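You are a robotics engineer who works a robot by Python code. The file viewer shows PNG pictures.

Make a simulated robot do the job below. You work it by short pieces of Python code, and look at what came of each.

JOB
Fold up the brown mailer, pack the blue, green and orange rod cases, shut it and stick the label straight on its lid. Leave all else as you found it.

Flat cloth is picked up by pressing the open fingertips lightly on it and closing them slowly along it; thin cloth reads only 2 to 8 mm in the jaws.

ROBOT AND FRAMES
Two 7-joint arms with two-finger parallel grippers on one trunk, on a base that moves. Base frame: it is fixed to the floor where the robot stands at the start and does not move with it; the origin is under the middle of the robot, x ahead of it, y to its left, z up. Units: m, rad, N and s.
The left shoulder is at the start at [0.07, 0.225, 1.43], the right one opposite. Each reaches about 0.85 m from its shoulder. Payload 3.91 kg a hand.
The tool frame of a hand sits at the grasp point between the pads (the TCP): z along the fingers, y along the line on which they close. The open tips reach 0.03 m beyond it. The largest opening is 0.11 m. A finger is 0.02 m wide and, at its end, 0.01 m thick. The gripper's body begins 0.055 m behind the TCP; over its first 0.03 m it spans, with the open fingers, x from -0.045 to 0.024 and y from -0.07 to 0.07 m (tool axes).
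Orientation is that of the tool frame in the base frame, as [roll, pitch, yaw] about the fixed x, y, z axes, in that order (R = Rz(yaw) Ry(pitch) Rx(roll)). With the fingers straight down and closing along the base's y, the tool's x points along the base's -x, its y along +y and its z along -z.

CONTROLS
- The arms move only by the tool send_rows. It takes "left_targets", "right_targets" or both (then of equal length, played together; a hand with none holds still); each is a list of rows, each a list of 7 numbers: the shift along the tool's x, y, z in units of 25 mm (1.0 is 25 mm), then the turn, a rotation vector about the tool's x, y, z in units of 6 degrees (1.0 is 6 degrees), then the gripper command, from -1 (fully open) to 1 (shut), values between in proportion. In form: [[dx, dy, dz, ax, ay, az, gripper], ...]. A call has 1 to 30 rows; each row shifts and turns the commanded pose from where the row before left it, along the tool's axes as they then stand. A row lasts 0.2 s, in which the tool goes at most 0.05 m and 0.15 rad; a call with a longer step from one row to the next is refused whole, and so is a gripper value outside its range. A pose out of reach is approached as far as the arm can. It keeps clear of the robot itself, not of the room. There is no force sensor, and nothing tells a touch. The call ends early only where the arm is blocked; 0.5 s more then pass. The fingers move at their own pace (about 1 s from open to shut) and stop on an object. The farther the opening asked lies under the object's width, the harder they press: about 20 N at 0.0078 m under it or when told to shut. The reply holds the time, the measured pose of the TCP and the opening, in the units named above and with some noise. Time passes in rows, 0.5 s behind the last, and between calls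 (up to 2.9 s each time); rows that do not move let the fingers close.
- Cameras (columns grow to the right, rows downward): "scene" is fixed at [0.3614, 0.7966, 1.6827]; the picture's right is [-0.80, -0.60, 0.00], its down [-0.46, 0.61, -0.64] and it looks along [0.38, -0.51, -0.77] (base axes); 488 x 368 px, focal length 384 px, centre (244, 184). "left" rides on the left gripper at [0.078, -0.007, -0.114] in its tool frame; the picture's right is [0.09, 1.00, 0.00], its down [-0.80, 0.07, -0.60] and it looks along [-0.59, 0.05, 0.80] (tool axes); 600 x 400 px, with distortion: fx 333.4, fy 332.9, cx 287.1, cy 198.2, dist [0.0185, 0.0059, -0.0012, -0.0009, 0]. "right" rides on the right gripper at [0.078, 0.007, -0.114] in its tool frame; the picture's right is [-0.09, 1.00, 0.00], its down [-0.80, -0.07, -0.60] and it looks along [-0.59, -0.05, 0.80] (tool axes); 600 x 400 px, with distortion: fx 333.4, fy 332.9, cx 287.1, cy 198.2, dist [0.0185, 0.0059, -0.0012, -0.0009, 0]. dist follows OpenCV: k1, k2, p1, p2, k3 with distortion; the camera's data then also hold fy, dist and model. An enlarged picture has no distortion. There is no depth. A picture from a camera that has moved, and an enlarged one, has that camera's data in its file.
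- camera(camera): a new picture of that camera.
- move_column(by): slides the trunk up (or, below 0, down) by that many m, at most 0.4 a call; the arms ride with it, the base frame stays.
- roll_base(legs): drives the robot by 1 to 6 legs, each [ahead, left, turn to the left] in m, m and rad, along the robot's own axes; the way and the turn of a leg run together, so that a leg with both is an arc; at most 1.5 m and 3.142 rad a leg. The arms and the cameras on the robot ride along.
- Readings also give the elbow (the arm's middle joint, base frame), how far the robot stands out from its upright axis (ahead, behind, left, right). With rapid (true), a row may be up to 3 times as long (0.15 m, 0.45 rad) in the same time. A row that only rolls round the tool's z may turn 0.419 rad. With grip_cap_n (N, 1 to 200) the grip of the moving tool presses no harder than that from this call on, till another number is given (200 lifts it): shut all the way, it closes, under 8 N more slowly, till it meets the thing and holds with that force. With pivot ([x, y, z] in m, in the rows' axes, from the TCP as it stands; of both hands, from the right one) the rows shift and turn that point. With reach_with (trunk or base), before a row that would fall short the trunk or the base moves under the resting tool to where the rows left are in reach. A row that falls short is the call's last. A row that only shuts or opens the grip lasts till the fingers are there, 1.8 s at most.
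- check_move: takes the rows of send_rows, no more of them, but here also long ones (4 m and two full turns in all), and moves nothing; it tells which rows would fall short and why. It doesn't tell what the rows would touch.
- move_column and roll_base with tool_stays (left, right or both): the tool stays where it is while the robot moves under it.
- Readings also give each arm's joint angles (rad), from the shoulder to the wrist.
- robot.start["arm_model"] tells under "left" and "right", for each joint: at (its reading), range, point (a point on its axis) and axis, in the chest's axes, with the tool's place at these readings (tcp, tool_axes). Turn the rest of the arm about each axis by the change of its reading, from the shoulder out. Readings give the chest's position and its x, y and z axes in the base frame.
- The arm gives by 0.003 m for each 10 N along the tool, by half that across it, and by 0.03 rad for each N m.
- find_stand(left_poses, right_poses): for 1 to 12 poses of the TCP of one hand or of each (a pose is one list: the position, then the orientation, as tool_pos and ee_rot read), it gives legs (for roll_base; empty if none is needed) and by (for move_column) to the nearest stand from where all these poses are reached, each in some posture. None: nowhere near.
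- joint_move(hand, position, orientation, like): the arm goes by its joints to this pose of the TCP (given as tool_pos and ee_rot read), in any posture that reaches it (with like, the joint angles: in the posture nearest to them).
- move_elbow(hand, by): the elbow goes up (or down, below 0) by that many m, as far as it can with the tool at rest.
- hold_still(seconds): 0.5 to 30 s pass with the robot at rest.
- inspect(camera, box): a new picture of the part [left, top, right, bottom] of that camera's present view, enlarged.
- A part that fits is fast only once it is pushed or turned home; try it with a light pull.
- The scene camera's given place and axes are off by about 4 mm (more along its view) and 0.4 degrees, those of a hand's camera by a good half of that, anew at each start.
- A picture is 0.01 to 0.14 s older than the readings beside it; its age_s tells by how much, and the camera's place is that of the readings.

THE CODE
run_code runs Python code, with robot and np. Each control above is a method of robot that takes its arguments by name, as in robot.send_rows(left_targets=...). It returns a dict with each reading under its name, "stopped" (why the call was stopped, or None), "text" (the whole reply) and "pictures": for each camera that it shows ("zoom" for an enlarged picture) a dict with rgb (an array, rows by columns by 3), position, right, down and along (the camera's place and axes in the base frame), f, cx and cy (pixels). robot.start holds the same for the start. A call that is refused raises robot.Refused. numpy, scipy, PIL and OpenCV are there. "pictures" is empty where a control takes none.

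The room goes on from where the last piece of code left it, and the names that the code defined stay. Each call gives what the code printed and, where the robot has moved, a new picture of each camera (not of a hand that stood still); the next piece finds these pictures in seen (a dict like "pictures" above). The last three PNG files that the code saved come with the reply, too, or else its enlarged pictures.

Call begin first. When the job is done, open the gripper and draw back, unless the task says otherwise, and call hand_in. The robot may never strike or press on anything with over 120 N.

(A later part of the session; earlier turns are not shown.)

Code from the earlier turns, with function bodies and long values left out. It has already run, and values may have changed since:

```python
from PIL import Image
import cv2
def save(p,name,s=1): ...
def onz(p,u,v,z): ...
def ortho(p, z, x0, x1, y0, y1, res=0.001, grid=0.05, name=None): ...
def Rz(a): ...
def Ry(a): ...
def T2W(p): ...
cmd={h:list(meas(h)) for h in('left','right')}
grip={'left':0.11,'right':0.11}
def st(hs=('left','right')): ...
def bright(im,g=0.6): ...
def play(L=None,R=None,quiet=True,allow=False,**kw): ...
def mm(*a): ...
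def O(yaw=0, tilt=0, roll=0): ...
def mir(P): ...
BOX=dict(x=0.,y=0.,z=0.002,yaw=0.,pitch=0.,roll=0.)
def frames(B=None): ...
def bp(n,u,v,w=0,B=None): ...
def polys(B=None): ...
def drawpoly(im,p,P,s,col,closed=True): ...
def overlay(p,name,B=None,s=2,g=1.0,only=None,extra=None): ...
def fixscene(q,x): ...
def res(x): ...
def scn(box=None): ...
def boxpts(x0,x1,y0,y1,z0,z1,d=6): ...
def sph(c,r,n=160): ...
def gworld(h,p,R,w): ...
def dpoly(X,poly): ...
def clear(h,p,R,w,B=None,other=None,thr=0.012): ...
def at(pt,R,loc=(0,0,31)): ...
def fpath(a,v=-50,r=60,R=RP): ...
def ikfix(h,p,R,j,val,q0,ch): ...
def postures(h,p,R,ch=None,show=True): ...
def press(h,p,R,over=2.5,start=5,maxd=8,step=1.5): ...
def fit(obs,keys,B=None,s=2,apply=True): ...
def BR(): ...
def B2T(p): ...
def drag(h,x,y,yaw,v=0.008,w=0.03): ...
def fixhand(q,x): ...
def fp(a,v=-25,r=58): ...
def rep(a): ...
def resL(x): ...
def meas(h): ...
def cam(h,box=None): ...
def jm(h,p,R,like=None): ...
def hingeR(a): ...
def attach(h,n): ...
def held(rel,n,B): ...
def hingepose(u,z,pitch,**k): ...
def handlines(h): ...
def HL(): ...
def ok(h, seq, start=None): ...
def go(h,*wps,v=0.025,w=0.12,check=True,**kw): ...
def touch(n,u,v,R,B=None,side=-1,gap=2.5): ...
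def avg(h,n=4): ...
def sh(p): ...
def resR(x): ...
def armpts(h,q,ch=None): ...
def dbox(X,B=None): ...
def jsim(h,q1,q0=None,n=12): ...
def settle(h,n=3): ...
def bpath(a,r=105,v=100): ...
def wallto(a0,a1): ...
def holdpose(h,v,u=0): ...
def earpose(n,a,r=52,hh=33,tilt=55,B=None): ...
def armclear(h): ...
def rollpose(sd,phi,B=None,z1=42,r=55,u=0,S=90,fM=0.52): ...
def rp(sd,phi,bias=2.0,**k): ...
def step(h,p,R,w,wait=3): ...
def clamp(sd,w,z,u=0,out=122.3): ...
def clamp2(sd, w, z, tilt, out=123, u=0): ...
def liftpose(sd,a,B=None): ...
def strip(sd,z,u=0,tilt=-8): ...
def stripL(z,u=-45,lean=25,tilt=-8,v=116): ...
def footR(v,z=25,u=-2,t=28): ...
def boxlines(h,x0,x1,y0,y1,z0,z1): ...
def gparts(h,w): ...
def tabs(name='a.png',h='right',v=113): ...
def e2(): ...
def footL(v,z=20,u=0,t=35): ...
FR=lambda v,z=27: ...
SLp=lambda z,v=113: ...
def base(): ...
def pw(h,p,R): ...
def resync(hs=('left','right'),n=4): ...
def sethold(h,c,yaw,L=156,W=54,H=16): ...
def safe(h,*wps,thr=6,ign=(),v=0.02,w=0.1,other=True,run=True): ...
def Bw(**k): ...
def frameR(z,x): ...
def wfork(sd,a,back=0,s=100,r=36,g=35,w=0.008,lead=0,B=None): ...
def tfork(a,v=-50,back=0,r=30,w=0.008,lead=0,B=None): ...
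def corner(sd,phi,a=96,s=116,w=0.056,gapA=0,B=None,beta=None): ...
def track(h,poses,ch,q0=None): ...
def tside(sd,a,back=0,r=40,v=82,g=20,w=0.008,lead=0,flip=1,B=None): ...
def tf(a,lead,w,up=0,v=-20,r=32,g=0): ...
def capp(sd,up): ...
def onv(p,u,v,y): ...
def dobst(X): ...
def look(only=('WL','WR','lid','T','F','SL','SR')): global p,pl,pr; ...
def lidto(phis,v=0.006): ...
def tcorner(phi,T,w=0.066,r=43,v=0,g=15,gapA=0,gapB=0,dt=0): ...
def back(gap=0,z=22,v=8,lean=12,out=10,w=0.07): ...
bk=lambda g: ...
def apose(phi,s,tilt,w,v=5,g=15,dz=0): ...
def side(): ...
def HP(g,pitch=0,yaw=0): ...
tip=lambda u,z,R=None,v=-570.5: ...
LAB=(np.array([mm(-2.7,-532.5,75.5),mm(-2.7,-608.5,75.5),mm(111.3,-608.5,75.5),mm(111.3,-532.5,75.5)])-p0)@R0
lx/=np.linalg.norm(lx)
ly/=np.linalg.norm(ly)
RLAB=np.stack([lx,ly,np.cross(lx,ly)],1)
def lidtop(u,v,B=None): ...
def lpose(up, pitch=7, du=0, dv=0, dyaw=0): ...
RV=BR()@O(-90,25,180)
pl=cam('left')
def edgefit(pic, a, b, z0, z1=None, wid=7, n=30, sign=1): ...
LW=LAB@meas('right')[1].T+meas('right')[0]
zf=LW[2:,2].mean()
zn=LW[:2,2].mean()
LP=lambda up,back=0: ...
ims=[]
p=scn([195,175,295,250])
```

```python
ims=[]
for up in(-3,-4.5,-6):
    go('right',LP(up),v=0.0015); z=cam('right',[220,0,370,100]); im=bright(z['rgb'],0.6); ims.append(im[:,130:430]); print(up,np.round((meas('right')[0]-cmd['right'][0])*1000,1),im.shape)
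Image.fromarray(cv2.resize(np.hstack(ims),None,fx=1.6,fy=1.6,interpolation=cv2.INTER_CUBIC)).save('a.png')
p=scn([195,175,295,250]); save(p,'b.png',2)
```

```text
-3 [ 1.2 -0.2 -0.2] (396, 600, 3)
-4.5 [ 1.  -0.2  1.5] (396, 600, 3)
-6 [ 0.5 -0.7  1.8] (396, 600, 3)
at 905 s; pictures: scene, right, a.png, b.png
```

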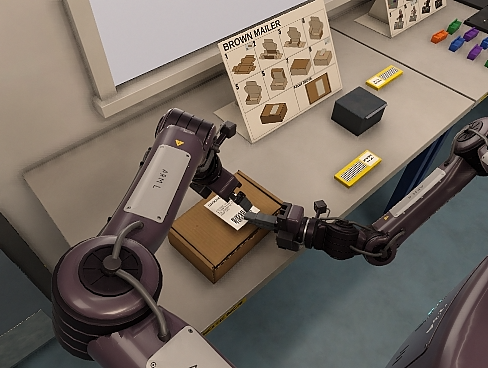

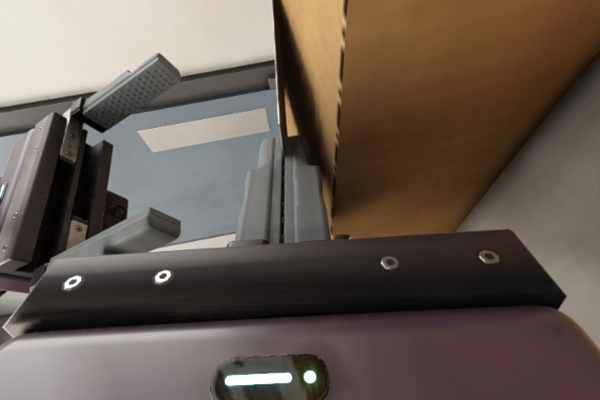

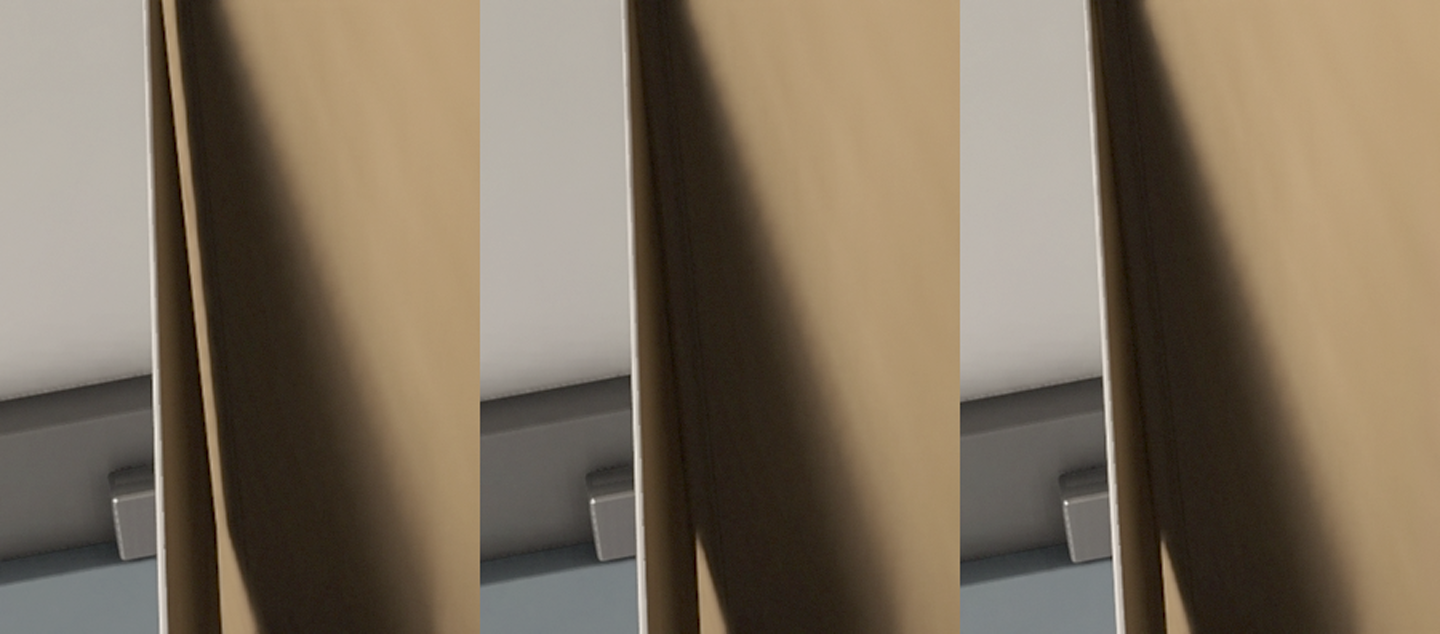

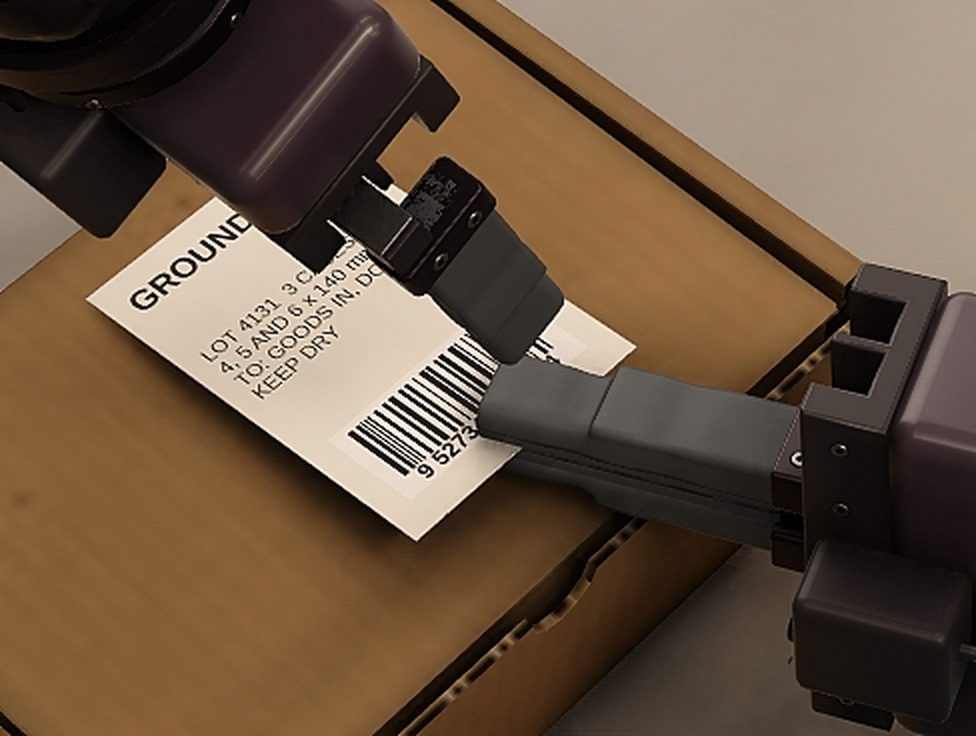

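```python
import inspect as _i
st()
print(LAB)
print(grip)
p=cam('left'); save(p,'l.png')
p=cam('right'); save(p,'r.png')
p=scn([195,175,295,250]); save(p,'s.png')
```

```text
<lambda> (up, back=0)
left p [ 23.7  14.8 175.4] err [-0.8  1.8  0.4] rot err [0.  0.1 0.1] open 0.1096 q [ 1.74  0.16 -1.9   1.21 -0.92  0.43 -1.9 ]
right p [-42.3 -26.2  90.6] err [ 0.5 -0.7  1.8] rot err [ 0.1 -0.2 -0.3] open 0.0001 q [ 0.9   0.88 -1.99  1.86  0.98 -0.35 -0.59]
[[-0.0402  0.      0.033 ]
 [ 0.0303  0.      0.0045]
 [ 0.073   0.      0.1102]
 [ 0.0025  0.      0.1387]]
{'left': 0.11, 'right': 0.0}
at 905 s; pictures: l.png, r.png, s.png
```

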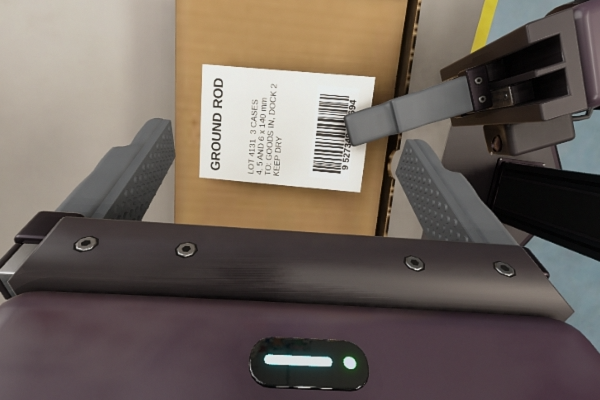

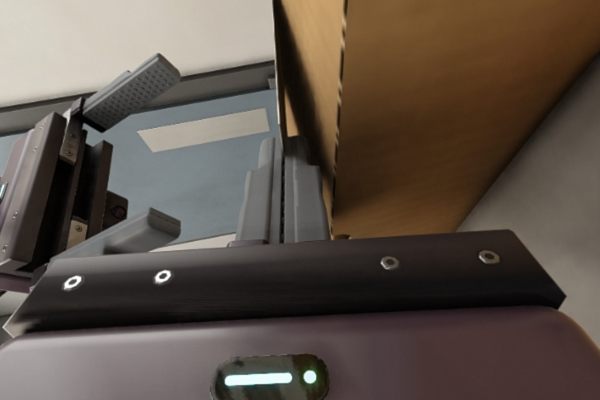

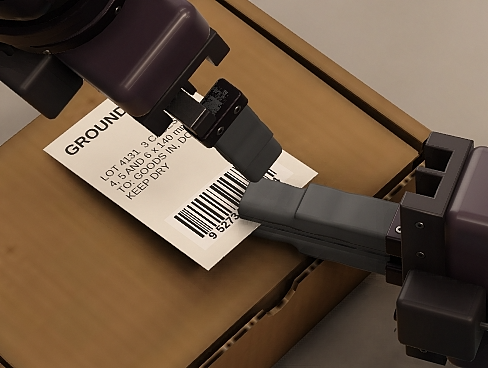

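```python
p0,R0=LP(-6)
print(p0*1000, cmd['right'][0]*1000)
p1,R1=LP(-3.5)
r=play(R=[(LP(-6)[0],R0,0.005),(LP(-5.2)[0],R0,0.005),(LP(-4.3)[0],R0,0.005),(p1,R1,0.005)]+[(p1,R1,0.005)]*5)
st()
p=cam('left'); save(p,'l.png')
p=cam('right'); save(p,'r.png')
p=scn([195,175,295,250]); save(p,'s.png')
```

```text
[-42.8098 -25.5073  88.7795] [-42.8098 -25.5073  88.7795]
left p [ 23.6  14.8 175.4] err [-0.9  1.8  0.4] rot err [0.  0.1 0.1] open 0.1096 q [ 1.74  0.16 -1.9   1.21 -0.92  0.43 -1.9 ]
right p [-42.9 -26.4  91.2] err [-0.1 -0.9 -0.1] rot err [ 0.3 -0.1  0.2] open 0.0041 q [ 0.9   0.89 -1.99  1.87  0.96 -0.34 -0.58]
at 907 s; pictures: scene, right, l.png, r.png, s.png
```

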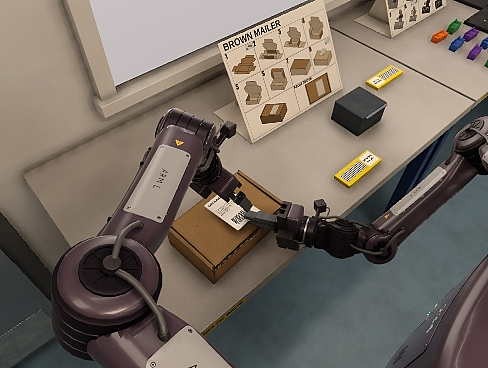

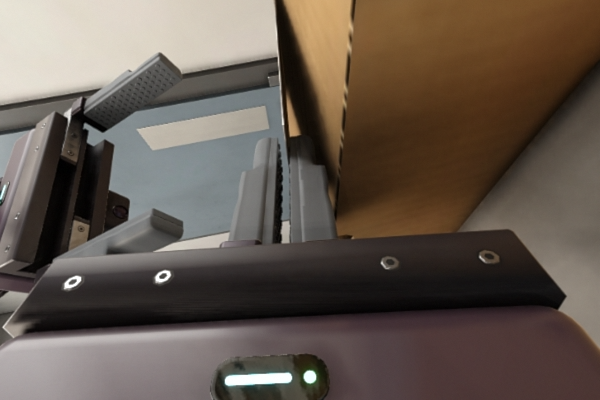

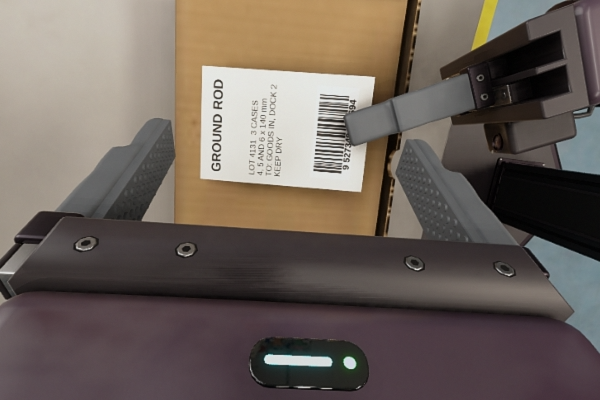

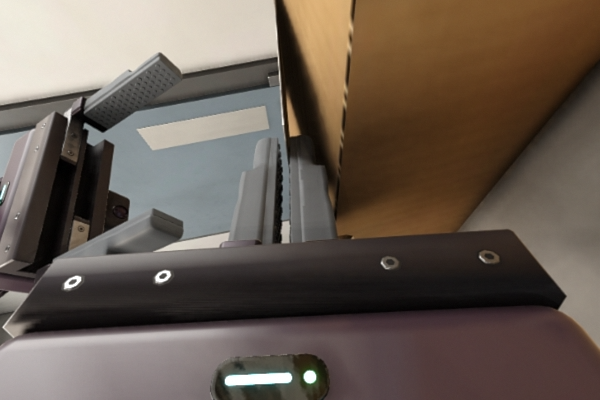

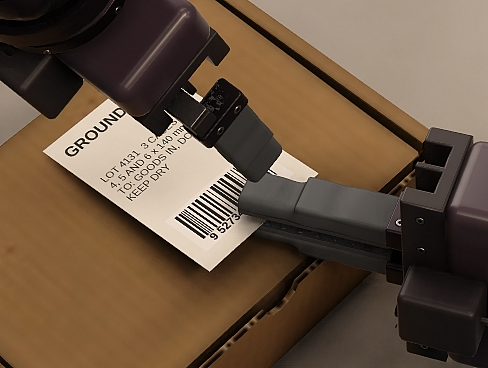

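```python
def labcorners(p):
    import cv2
    g=p['rgb'].astype(float)
    m=((g.min(2)>150)&((g.max(2)-g.min(2))<35)).astype(np.uint8)
    m[:40]=0;m[215:]=0;m[:,:185]=0;m[:,395:]=0
    ys,xs=np.nonzero(m)
    out=[]
    for d in ((-1,-1),(1,-1),(1,1),(-1,1)):
        k=np.argmax(xs*d[0]+ys*d[1]); out.append((xs[k],ys[k]))
    return np.array(out)
pa=cam('left'); print(labcorners(pa).tolist())
print(LP(-3.5,3)[0]*1000-LP(-3.5)[0]*1000)
r=play(R=[(LP(-3.5,b)[0],R0,0.005) for b in (1,2,3,3,3)])
st()
p=cam('left'); save(p,'l.png'); print(labcorners(p).tolist())
p=scn([195,175,295,250]); save(p,'s.png')
```

```text
[[203, 66], [374, 77], [360, 191], [201, 177]]
[-2.9823 -0.3082 -0.1047]
left p [ 23.6  14.8 175.4] err [-0.9  1.8  0.4] rot err [0.  0.1 0.1] open 0.1096 q [ 1.74  0.16 -1.9   1.21 -0.92  0.43 -1.9 ]
right p [-45.9 -26.4  90.7] err [-0.1 -0.6 -0.5] rot err [ 0.3 -0.1  0.2] open 0.0041 q [ 0.9   0.89 -1.99  1.88  0.97 -0.34 -0.6 ]
[[205, 66], [375, 77], [362, 190], [202, 177]]
at 909 s; pictures: scene, right, l.png, s.png
```

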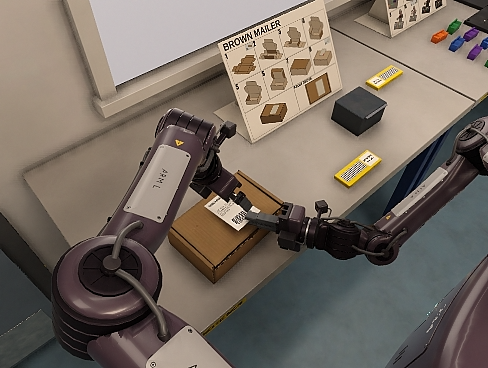

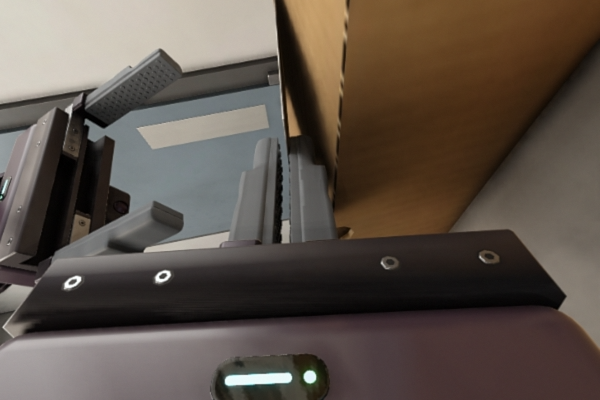

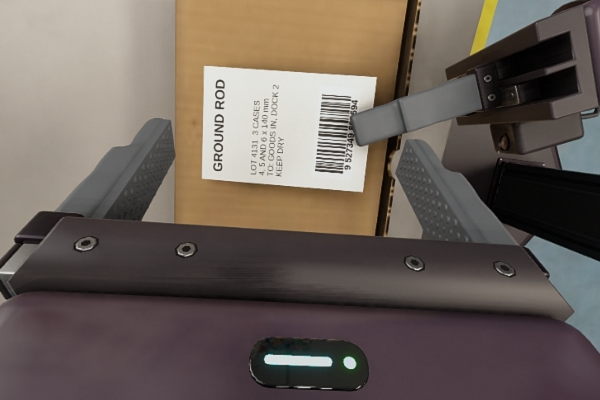

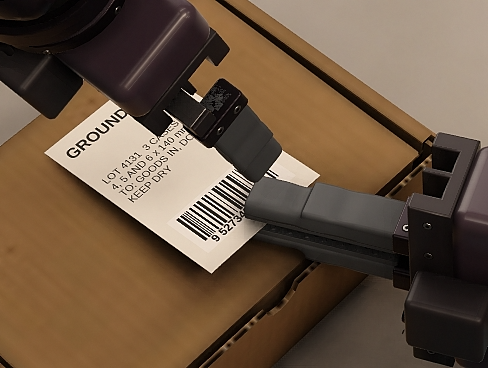

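```python
r=play(R=[(LP(-3.5,b)[0],R0,0.005) for b in (7,7,7)])
st()
p=cam('left'); save(p,'l.png'); print(labcorners(p).tolist())
p=scn([195,175,295,250]); save(p,'s.png')
```

```text
left p [ 23.5  14.7 175.4] err [-1.   1.7  0.4] rot err [0.  0.1 0.1] open 0.1096 q [ 1.74  0.16 -1.9   1.21 -0.92  0.43 -1.9 ]
right p [-48.2 -27.6  91.1] err [ 1.6 -1.3  0.1] rot err [ 0.3 -0.1  0.2] open 0.0041 q [ 0.9   0.9  -2.    1.89  0.98 -0.34 -0.6 ]
[[206, 66], [377, 77], [363, 190], [203, 177]]
at 909 s; pictures: scene, right, l.png, s.png
```

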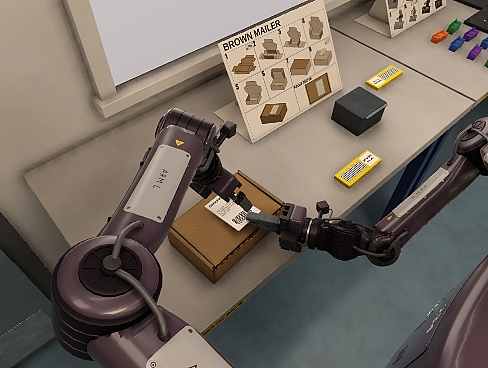

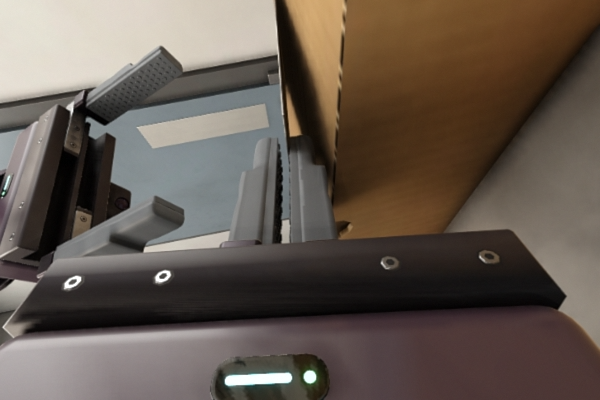

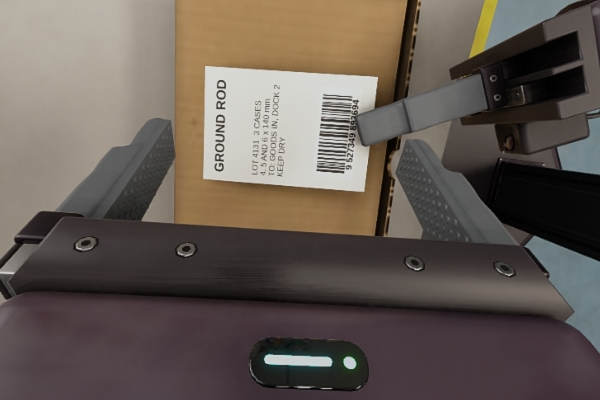

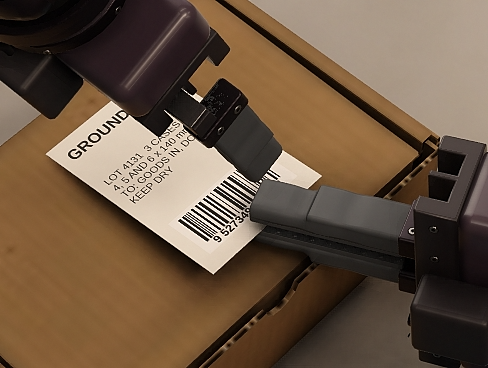

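```python
r=play(R=[(LP(-2,27)[0],R0,0.005)]*4)
st()
p=cam('left'); save(p,'l.png'); print(labcorners(p).tolist())
p=scn([195,175,295,250]); save(p,'s.png')
```

```text
left p [ 23.3  14.5 175.3] err [-1.2  1.5  0.3] rot err [0.  0.1 0.1] open 0.1096 q [ 1.74  0.16 -1.9   1.21 -0.92  0.43 -1.9 ]
right p [-70.2 -30.7  92.7] err [-0.6 -2.5  0.9] rot err [ 0.3 -0.1  0.2] open 0.0041 q [ 0.86  0.92 -2.01  1.94  1.03 -0.32 -0.66]
[[217, 68], [381, 81], [369, 186], [215, 179]]
at 910 s; pictures: scene, right, l.png, s.png
```

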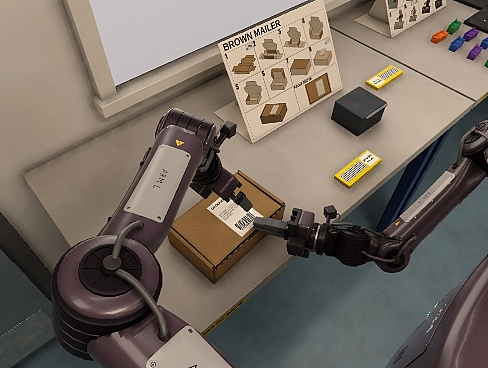

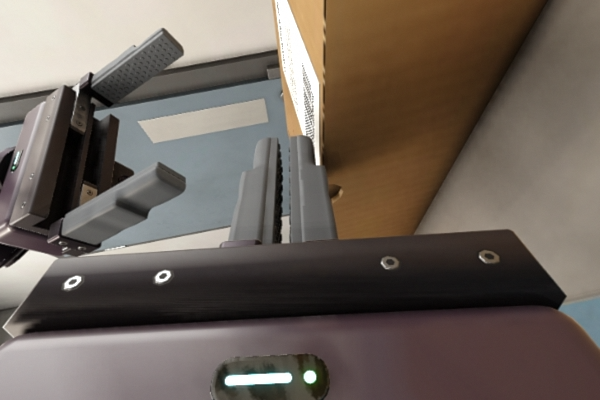

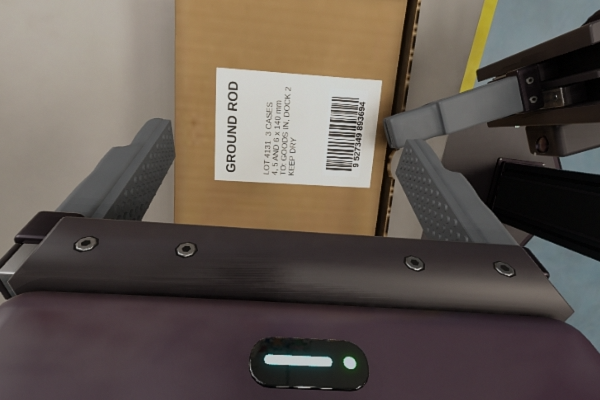

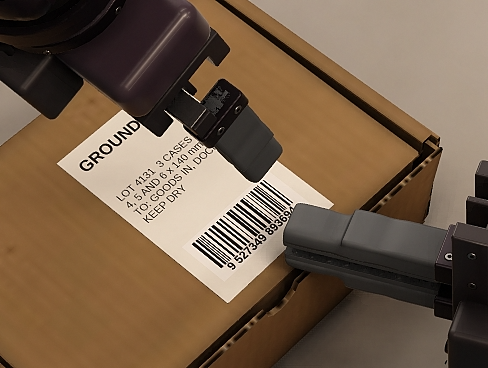

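```python
go('right',(LP(12,40)[0],R0,0.005),(LP(30,70)[0],R0,0.005),v=0.02)
st()
p=cam('left'); save(p,'l.png'); print(labcorners(p).tolist())
pz=cam('left',[150,30,450,230]); save(pz,'lz.png')
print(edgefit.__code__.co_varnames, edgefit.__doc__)
print(lidtop(73,0),lidtop(-77,0),lidtop(0,-20))
print(BOX)
```

```text
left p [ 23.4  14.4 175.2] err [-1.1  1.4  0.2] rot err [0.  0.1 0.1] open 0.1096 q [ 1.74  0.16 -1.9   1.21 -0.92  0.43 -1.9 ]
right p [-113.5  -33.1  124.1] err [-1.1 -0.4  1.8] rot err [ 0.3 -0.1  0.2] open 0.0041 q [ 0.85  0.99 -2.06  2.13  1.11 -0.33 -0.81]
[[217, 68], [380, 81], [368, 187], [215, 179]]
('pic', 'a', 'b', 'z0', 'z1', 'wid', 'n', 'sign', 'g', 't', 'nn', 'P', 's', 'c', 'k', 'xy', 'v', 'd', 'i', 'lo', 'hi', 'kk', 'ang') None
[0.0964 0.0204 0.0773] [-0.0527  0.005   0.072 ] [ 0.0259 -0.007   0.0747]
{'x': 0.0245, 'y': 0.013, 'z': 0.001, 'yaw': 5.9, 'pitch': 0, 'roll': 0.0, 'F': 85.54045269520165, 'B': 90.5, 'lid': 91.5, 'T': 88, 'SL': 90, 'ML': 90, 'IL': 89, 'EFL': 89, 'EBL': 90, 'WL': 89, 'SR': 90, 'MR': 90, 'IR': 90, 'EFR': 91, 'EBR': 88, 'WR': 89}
at 912 s; pictures: scene, right, l.png, lz.png
```

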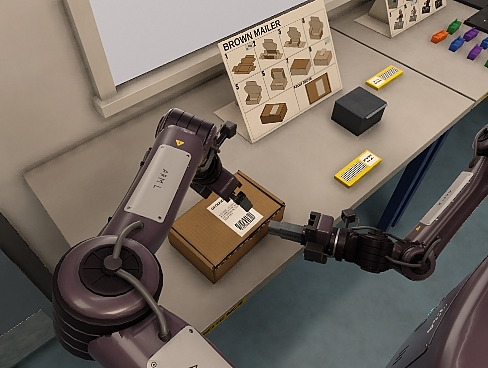

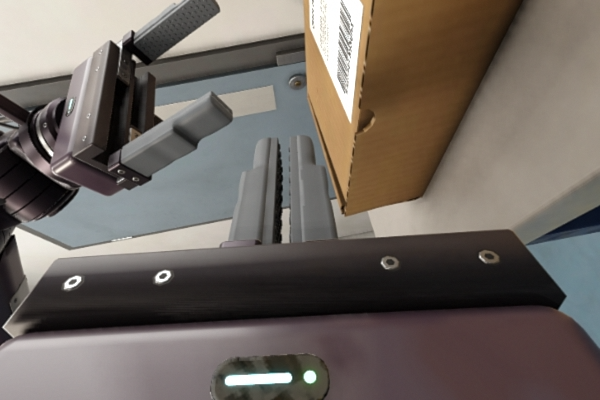

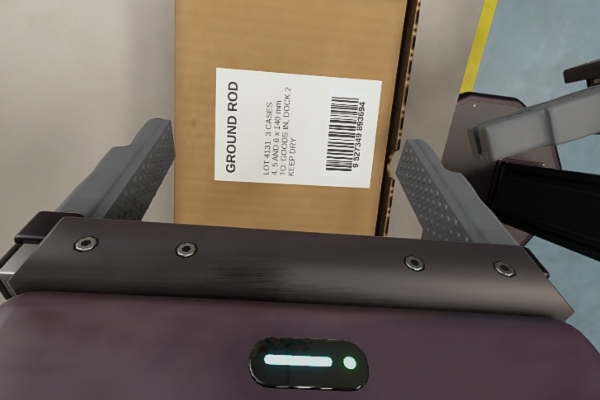

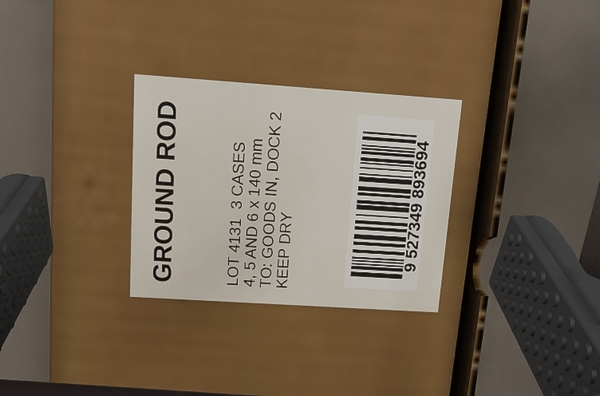

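```python
def lz(u): return lidtop(u,0)[2]*1000
print('label far',edgefit(pz,(46,-50),(46,10),lz(46)))
print('label near',edgefit(pz,(-68,-50),(-68,10),lz(-68),wid=5,sign=-1))
print('label left',edgefit(pz,(-60,18),(40,18),lz(-60),lz(40)))
print('label right',edgefit(pz,(-60,-58),(40,-58),lz(-60),lz(40)))
print('label far',edgefit(pz,(46,-50),(46,10),lz(46),sign=-1))
print('label near',edgefit(pz,(-68,-50),(-68,10),lz(-68),wid=5,sign=1))
print('label left',edgefit(pz,(-60,18),(40,18),lz(-60),lz(40),sign=-1))
print('label right',edgefit(pz,(-60,-58),(40,-58),lz(-60),lz(40),sign=-1))
o=ortho
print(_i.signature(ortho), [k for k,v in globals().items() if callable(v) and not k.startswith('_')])
```

```text
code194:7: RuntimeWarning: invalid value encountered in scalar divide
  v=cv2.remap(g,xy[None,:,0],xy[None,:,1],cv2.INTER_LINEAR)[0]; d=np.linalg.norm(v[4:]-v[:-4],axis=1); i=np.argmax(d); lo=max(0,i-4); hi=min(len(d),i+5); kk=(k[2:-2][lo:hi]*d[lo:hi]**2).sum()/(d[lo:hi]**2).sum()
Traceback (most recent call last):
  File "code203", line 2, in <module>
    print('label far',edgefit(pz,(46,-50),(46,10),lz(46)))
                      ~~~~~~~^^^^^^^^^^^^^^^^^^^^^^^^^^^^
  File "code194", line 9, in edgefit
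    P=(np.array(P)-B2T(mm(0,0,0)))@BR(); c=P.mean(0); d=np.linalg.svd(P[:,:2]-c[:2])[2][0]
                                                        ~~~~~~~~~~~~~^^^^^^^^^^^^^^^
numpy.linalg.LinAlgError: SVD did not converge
at 912 s; pictures: none, as the robot has not moved
```

```python
print(pz['rgb'].shape)
for nm,a,b,z0,z1 in (('lab far',(135,85),(130,288),lz(46),lz(46)),('lab near',(461,108),(439,304),lz(-68),lz(-68)),('lab right',(145,75),(452,99),lz(46),lz(-68)),('lab left',(140,297),(428,311),lz(46),lz(-68)),('lid back',(53,10),(52,170),lz(73),lz(73)),('lid front',(498,20),(476,220),lz(-77),lz(-77))):
    for sc in (1,0.001):
        try:
            print(nm,sc,edgefit(pz,a,b,z0*sc,z1*sc,wid=6))
        except Exception as e: print(nm,e)
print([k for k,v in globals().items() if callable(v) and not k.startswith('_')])
```

```text
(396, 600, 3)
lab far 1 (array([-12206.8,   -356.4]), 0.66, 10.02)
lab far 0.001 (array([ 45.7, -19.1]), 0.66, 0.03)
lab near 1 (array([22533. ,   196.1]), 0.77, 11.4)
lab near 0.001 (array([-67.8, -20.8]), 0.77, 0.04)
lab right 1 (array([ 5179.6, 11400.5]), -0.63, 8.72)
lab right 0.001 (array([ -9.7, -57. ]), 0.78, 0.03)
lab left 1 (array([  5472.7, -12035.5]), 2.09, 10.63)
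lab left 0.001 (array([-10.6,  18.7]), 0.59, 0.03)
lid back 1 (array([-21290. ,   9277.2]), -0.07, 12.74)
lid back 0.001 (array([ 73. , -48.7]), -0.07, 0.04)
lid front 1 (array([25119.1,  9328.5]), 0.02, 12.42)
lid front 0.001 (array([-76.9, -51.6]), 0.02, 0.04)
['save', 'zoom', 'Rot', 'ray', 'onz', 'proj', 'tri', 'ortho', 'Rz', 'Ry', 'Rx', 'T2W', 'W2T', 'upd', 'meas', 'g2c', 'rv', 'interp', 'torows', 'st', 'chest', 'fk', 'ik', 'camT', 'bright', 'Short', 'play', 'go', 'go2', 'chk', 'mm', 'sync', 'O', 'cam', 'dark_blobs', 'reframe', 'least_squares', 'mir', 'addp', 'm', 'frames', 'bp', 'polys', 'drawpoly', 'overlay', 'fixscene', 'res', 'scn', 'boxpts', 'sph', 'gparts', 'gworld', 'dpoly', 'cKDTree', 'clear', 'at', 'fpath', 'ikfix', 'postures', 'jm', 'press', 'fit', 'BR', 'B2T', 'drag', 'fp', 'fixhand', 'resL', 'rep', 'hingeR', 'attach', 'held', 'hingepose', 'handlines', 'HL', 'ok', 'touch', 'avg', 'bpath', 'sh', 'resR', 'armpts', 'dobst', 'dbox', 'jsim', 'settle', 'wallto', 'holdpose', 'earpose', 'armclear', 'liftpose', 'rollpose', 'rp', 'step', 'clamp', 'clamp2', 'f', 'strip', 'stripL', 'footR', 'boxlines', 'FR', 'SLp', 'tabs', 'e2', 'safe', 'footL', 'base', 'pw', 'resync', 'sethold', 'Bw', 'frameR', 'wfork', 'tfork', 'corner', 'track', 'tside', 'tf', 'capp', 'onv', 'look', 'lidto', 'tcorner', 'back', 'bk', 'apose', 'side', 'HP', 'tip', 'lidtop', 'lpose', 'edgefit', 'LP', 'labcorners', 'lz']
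at 912 s; pictures: none, as the robot has not moved
```

```python
def pj(pic,PT):
    P=T2W(np.asarray(PT)); d=P-np.array(pic['position'])
    z=d@np.array(pic['along'])
    return np.array([pic['cx']+pic['f']*(d@np.array(pic['right']))/z, pic['cy']+pic['f']*(d@np.array(pic['down']))/z])
print(pj(pz,lidtop(45.7,-57)),pj(pz,lidtop(-67.8,18.7)))
print(np.round(RV,3))
xs=10 if (RV@np.array([1,0,0]))[2]<0 else -10
print('xs',xs)
def TP(u,v,up,R=None):
    R=RV if R is None else R
    return at(lidtop(u,v)+np.array([0,0,up*1e-3]),R,loc=(xs,0,30))
print(TP(-15,-19,10)*1000)
step('left',cmd['left'][0],RV,0.0,wait=3)
go('left',(TP(-15,-19,25),RV,0.0),(TP(-15,-19,6),RV,0.0),v=0.012)
st()
p=cam('left'); save(p,'l.png')
p=cam('right'); save(p,'r.png')
p=scn([195,175,295,250]); save(p,'s.png')
```

```text
[1076.4174  -42.6495] [1017.4059 -179.0343]
[[ 0.093 -0.995  0.043]
 [-0.902 -0.103 -0.42 ]
 [ 0.423  0.    -0.906]]
xs -10
[ 10.5167  -3.9115 115.6184]
left p [ 11.6  -3.3 112.6] err [1.1 0.6 1. ] rot err [0.1 0.2 0. ] open 0.0 q [ 1.62  0.12 -1.93  1.19 -0.84  0.34 -1.9 ]
right p [-113.3  -33.3  124. ] err [-0.9 -0.6  1.7] rot err [ 0.3 -0.1  0.2] open 0.0041 q [ 0.85  0.99 -2.06  2.13  1.11 -0.33 -0.81]
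at 916 s; pictures: scene, left, l.png, r.png, s.png
```

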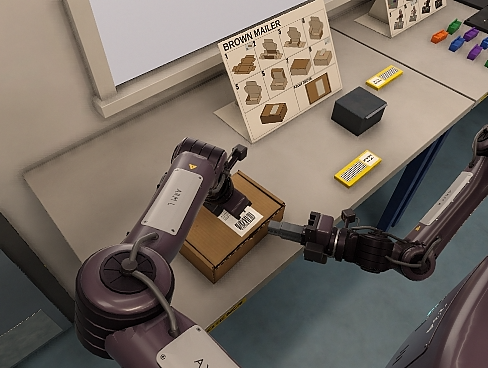

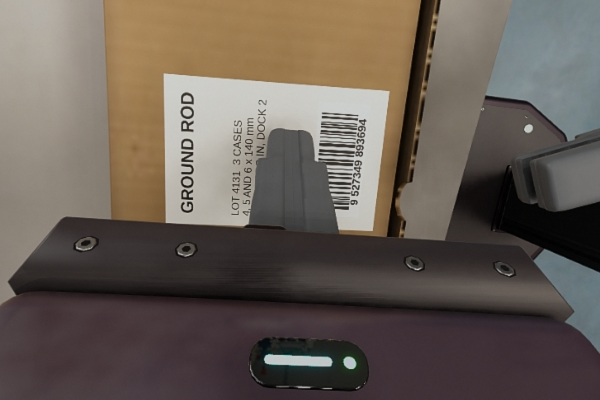

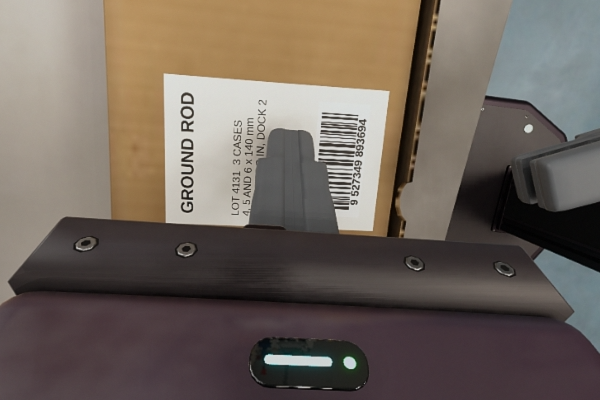

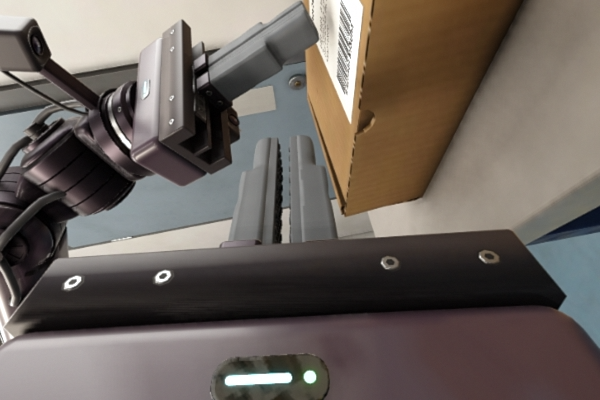

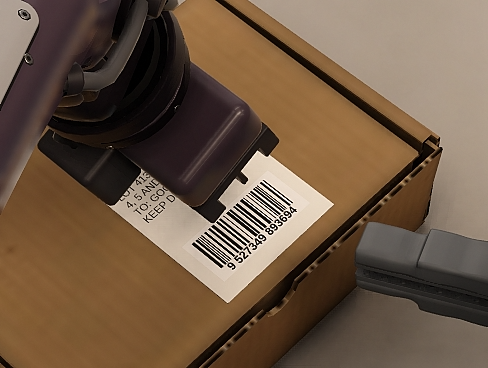

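```python
import cv2
def pj(pic,PT):
    d=np.asarray(PT)-np.array(pic['position'])
    z=d@np.array(pic['along'])
    return np.array([pic['cx']+pic['f']*(d@np.array(pic['right']))/z, pic['cy']+pic['f']*(d@np.array(pic['down']))/z])
print(pj(pz,lidtop(45.7,-57)),pj(pz,lidtop(-67.8,18.7)))
def labS(p=None):
    p=p or scn([195,175,295,250])
    g=p['rgb'].astype(float)
    # blue channel edge of label near end, searched along -u
    a=np.array([238,292.]);b=np.array([325,212.]); t=(b-a)/np.linalg.norm(b-a); n=np.array([-t[1],t[0]])
    k=np.arange(-30,16,0.5); out=[]
    for s in np.linspace(0.05,0.95,12):
        xy=((a+(b-a)*s)[None]+k[:,None]*n).astype(np.float32)
        v=cv2.remap(g[:,:,2].astype(np.float32),xy[None,:,0],xy[None,:,1],cv2.INTER_LINEAR)[0]
        i=np.nonzero(v>130)[0]
        if len(i): 
            i=i[-1]; out.append(k[i]+0.5*(v[i]-130)/(v[i]-v[min(i+1,len(v)-1)]+1e-6))
    return np.round([np.median(out[:4]),np.median(out[-4:])],2)
s0=labS(); print(s0)
def stroke(up,du=4,u0=-15,v=-19):
    rows=[(TP(u0,v,up+2),RV,0.),(TP(u0,v,up+0.7),RV,0.),(TP(u0+du*0.25,v,up),RV,0.),(TP(u0+du*0.5,v,up),RV,0.),(TP(u0+du*0.75,v,up),RV,0.),(TP(u0+du,v,up),RV,0.),(TP(u0+du,v,up),RV,0.)]
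    play(L=rows)
    e=(meas('left')[0]-cmd['left'][0])*1000
    play(L=[(TP(u0+du,v,up+2),RV,0.),(TP(u0+du,v,up+4),RV,0.),(TP(u0,v,up+4),RV,0.)])
    return e
for up in (3,2,1,0,-0.7,-1.4,-2.1,-2.8,-3.5,-4.2,-4.9):
    e=stroke(up); s=labS(); print(up,np.round(e,1),s)
    if np.abs(s-s0).max()>1.0 or e[2]>2.5: break
p=cam('left'); save(p,'l.png')
p=scn([195,175,295,250]); save(p,'s.png')
```

```text
[138.0609  72.1684] [438.2061 314.1763]
[ 0.42 -0.13]
3 [0.2 1.3 1.4] [ 0.41 -0.13]
2 [1.4 0.4 1.2] [ 0.41 -0.14]
1 [0.6 1.7 1.4] [ 0.43 -0.12]
0 [ 1.3  1.9 -0.3] [ 0.41 -0.12]
-0.7 [ 0.   0.3 -0.6] [ 0.43 -0.14]
-1.4 [1.  2.5 0.8] [ 0.43 -0.14]
-2.1 [1.3 1.4 0.2] [ 0.4  -0.11]
-2.8 [0.2 1.4 1.2] [ 0.39 -0.11]
-3.5 [-0.6  1.5  2.5] [ 0.39 -0.13]
at 938 s; pictures: scene, left, l.png, s.png
```

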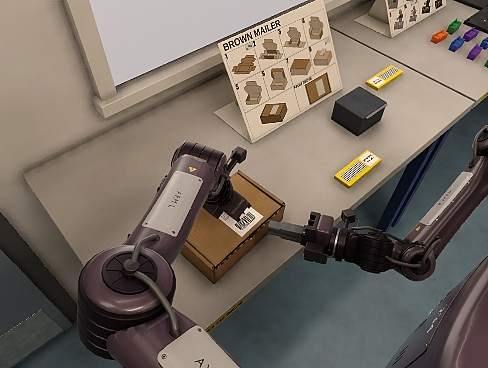

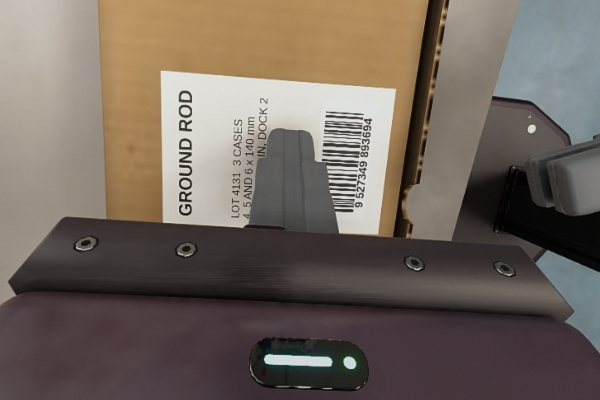

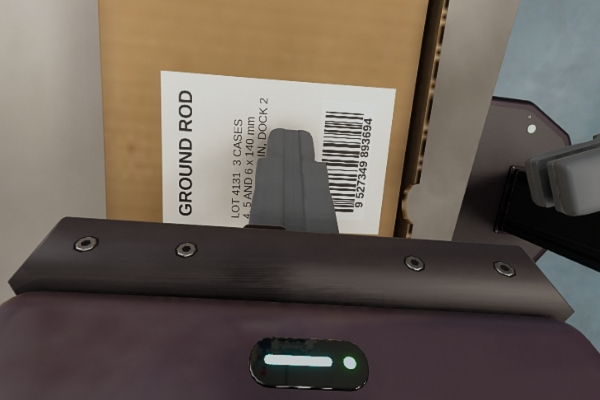

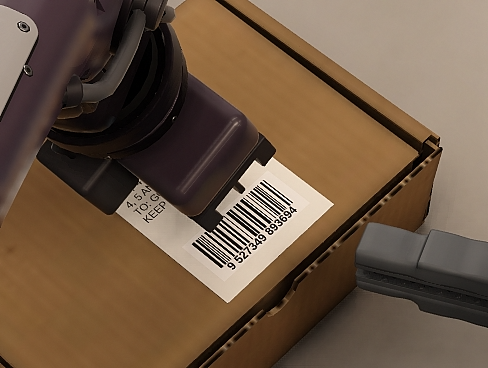

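```python
for up in (-4.2,-4.9,-5.6,-6.3,-7):
    e=stroke(up); s=labS(); print(up,np.round(e,1),s)
    if np.abs(s-s0).max()>1.0 or e[2]>3.8: break
p=cam('left'); save(p,'l.png')
p=scn([195,175,295,250]); save(p,'s.png')
```

```text
-4.2 [-0.8  0.8  2.9] [ 0.35 -0.12]
-4.9 [-1.7  0.9  2.9] [ 0.38 -0.15]
-5.6 [-0.5  0.4  4.1] [ 0.33 -0.15]
at 946 s; pictures: scene, l.png, s.png
```

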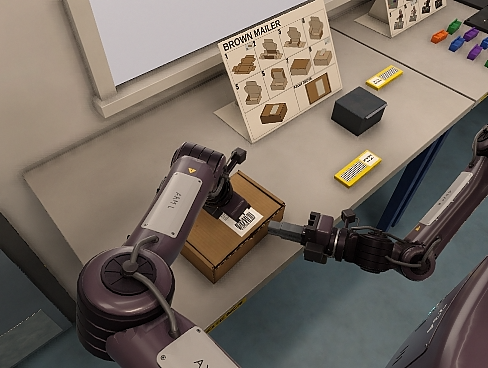

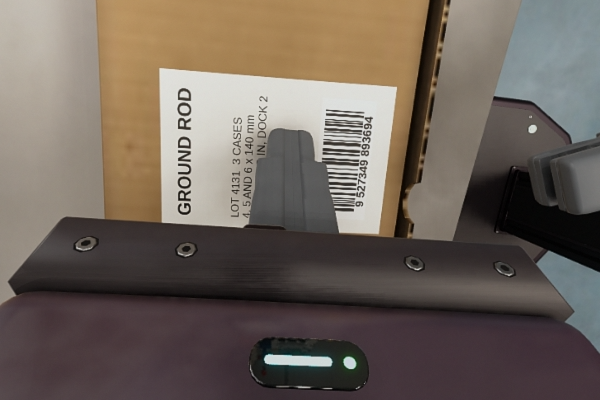

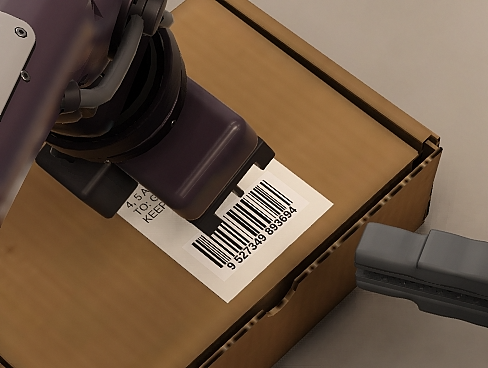

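```python
pr=cmd['right'][0]
safe('right',(pr+mm(-30,-80,50),R0,0.005))
def pressat(u,v,up=-7):
    go('left',(TP(u,v,6),RV,0.),v=0.015)
    play(L=[(TP(u,v,x),RV,0.) for x in (2,-1,-3,-5,up,up,up,up)])
    e=(meas('left')[0]-cmd['left'][0])*1000
    play(L=[(TP(u,v,x),RV,0.) for x in (-3,1,6)])
    return e
for (u,v) in [(-11,-19),(-34,-19),(-56,-19),(-56,10),(-34,10),(-11,10)]:
    e=pressat(u,v); print(u,v,np.round(e,1))
    if e[2]>9: break
p=cam('left'); save(p,'l.png')
p=scn([195,175,295,250]); save(p,'s.png'); print(labS(p))
```

```text
right clear {}
-11 -19 [-0.1  2.1  4.8]
-34 -19 [0.8 1.7 5.6]
-56 -19 [0.1 1.  4.6]
-56 10 [1.4 1.2 4.8]
-34 10 [0.3 1.7 5.3]
-11 10 [-0.1  1.4  4.7]
[ 0.15 -0.29]
at 968 s; pictures: scene, right, left, l.png, s.png
```

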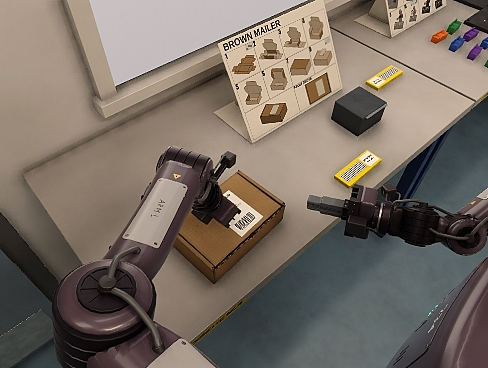

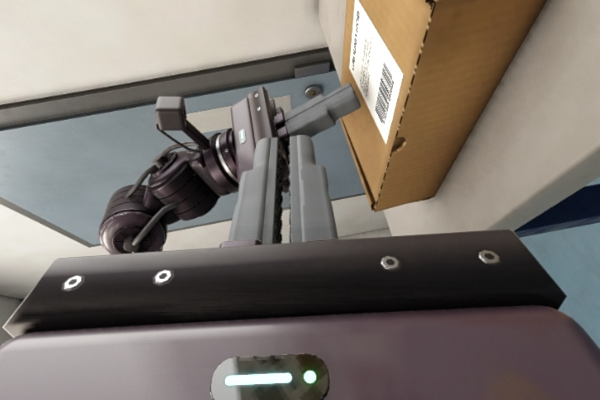

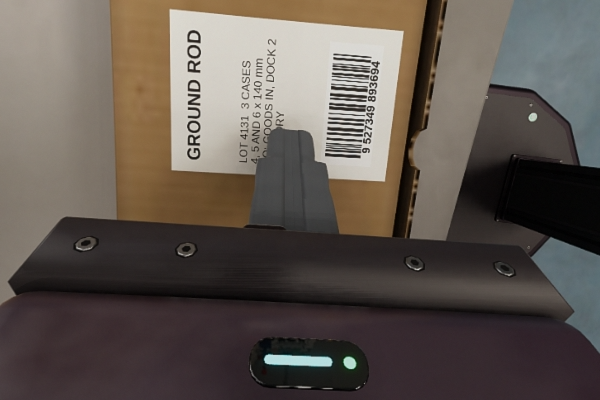

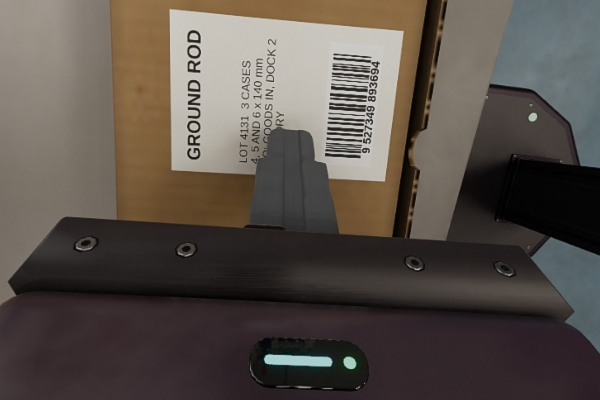

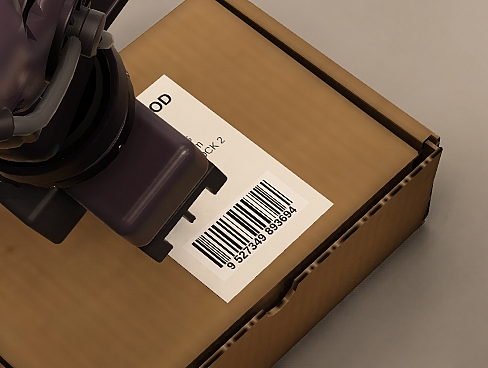

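```python
for (u,v) in [(12,10),(34,10),(34,-19),(12,-19),(34,-49),(12,-49),(-11,-49),(-34,-49),(-56,-49)]:
    e=pressat(u,v); print(u,v,np.round(e,1))
    if e[2]>9: break
e=pressat(-11,-19,-9); print(np.round(e,1))
go('left',(B2T(mm(0,0,175)),RV,0.),v=0.02)
step('left',cmd['left'][0],RV,0.11,wait=3)
st()
pz=cam('left',[150,30,450,230]); save(pz,'lz.png')
p=scn([195,175,295,250]); save(p,'s.png'); print(labS(p))
```

```text
12 10 [1.  1.6 4. ]
34 10 [0.9 1.4 4.7]
34 -19 [1.  1.9 4.5]
12 -19 [1.5 2.1 4.8]
34 -49 [1.2 1.7 5.1]
12 -49 [2.5 0.8 5.1]
-11 -49 [2.1 2.  4.9]
-34 -49 [1.2 0.2 5.9]
-56 -49 [1.7 2.8 5.9]
[1.2 0.3 7.4]
left p [ 24.1  15.6 175.1] err [-0.4  2.6  0.1] rot err [-0.1  0.1 -0.1] open 0.1096 q [ 1.73  0.17 -1.89  1.21 -0.92  0.42 -1.91]
right p [-142.1 -113.6  172.2] err [ 0.3 -0.9 -0.1] rot err [ 0.3 -0.1  0.2] open 0.0041 q [ 0.9   1.42 -2.1   2.36  0.97 -0.13 -0.75]
[ 0.03 -0.3 ]
at 1007 s; pictures: scene, left, lz.png, s.png
```

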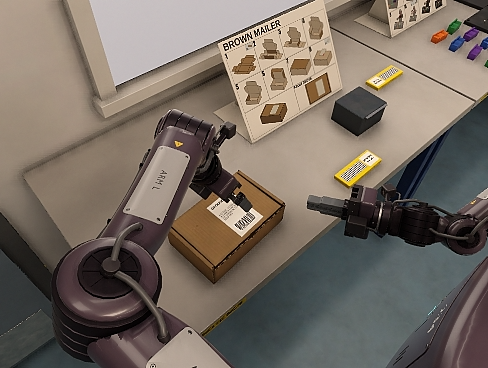

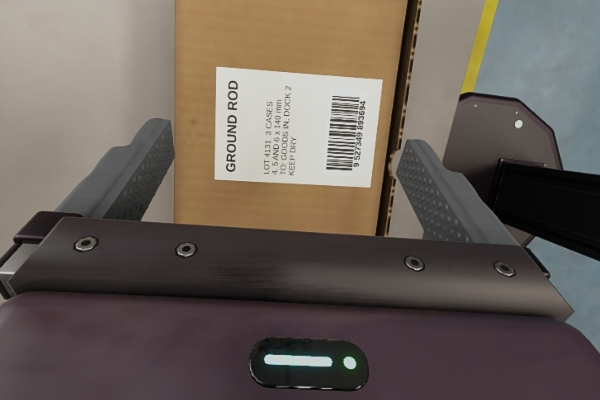

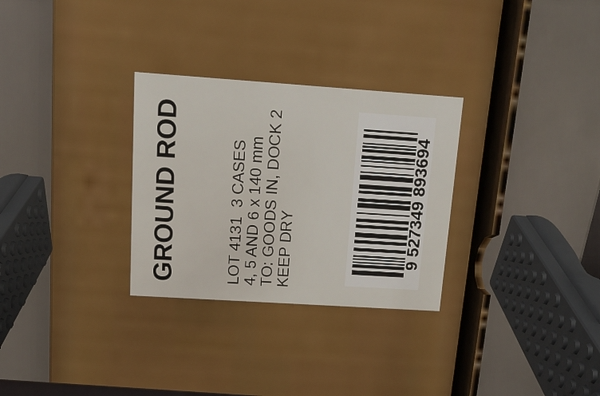

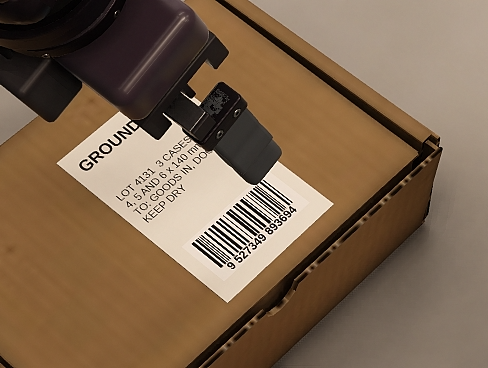

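```python
for nm,a,b,u0,u1 in (('lab far',(45.7,-52),(45.7,14),46,46),('lab near',(-67.8,-52),(-67.8,14),-68,-68),('lab right',(40,-56.5),(-62,-57.7),40,-62),('lab left',(40,19.2),(-62,18.2),40,-62),('lid back',(73,-75),(73,-25),73,73),('lid front',(-77,-80),(-77,-20),-77,-77)):
    print(nm,edgefit(pz,pj(pz,lidtop(*a)),pj(pz,lidtop(*b)),lz(u0)*1e-3,lz(u1)*1e-3,wid=7))
safe('left',(B2T(mm(0,20,240)),RV,0.11),(mm(-40,220,260),O(-50,25,180),0.11),(mm(-100,380,240),O(-20,25,180),0.11))
pr=cmd['right'][0]
safe('right',(pr+mm(-10,-50,50),R0,0.005),(pr+mm(-20,-120,70),R0,0.11))
st()
p=scn([150,130,330,300]); save(p,'s.png')
```

```text
lab far (array([ 47. , -19.6]), 0.43, 0.05)
lab near (array([-66.7, -19.7]), 0.85, 0.03)
lab right (array([-10.9, -56.9]), 0.84, 0.03)
lab left (array([-11.,  19.]), 0.73, 0.03)
lid back (array([ 74.3, -50.2]), -0.07, 0.02)
lid front (array([-75.8, -50.6]), 0.18, 0.04)
left clear {}
right clear {}
left p [-99.4 381.1 242.4] err [0.6 1.1 2.4] rot err [-0.2  0.2 -0.1] open 0.1096 q [ 1.97  1.4  -1.81  2.1  -1.25  0.   -1.25]
right p [-161.9 -232.3  241.2] err [ 0.5  0.4 -1.1] rot err [ 0.2 -0.1  0. ] open 0.1098 q [ 0.99  2.06 -1.98  2.44  0.62  0.24 -0.45]
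at 1016 s; pictures: scene, right, left, s.png
```

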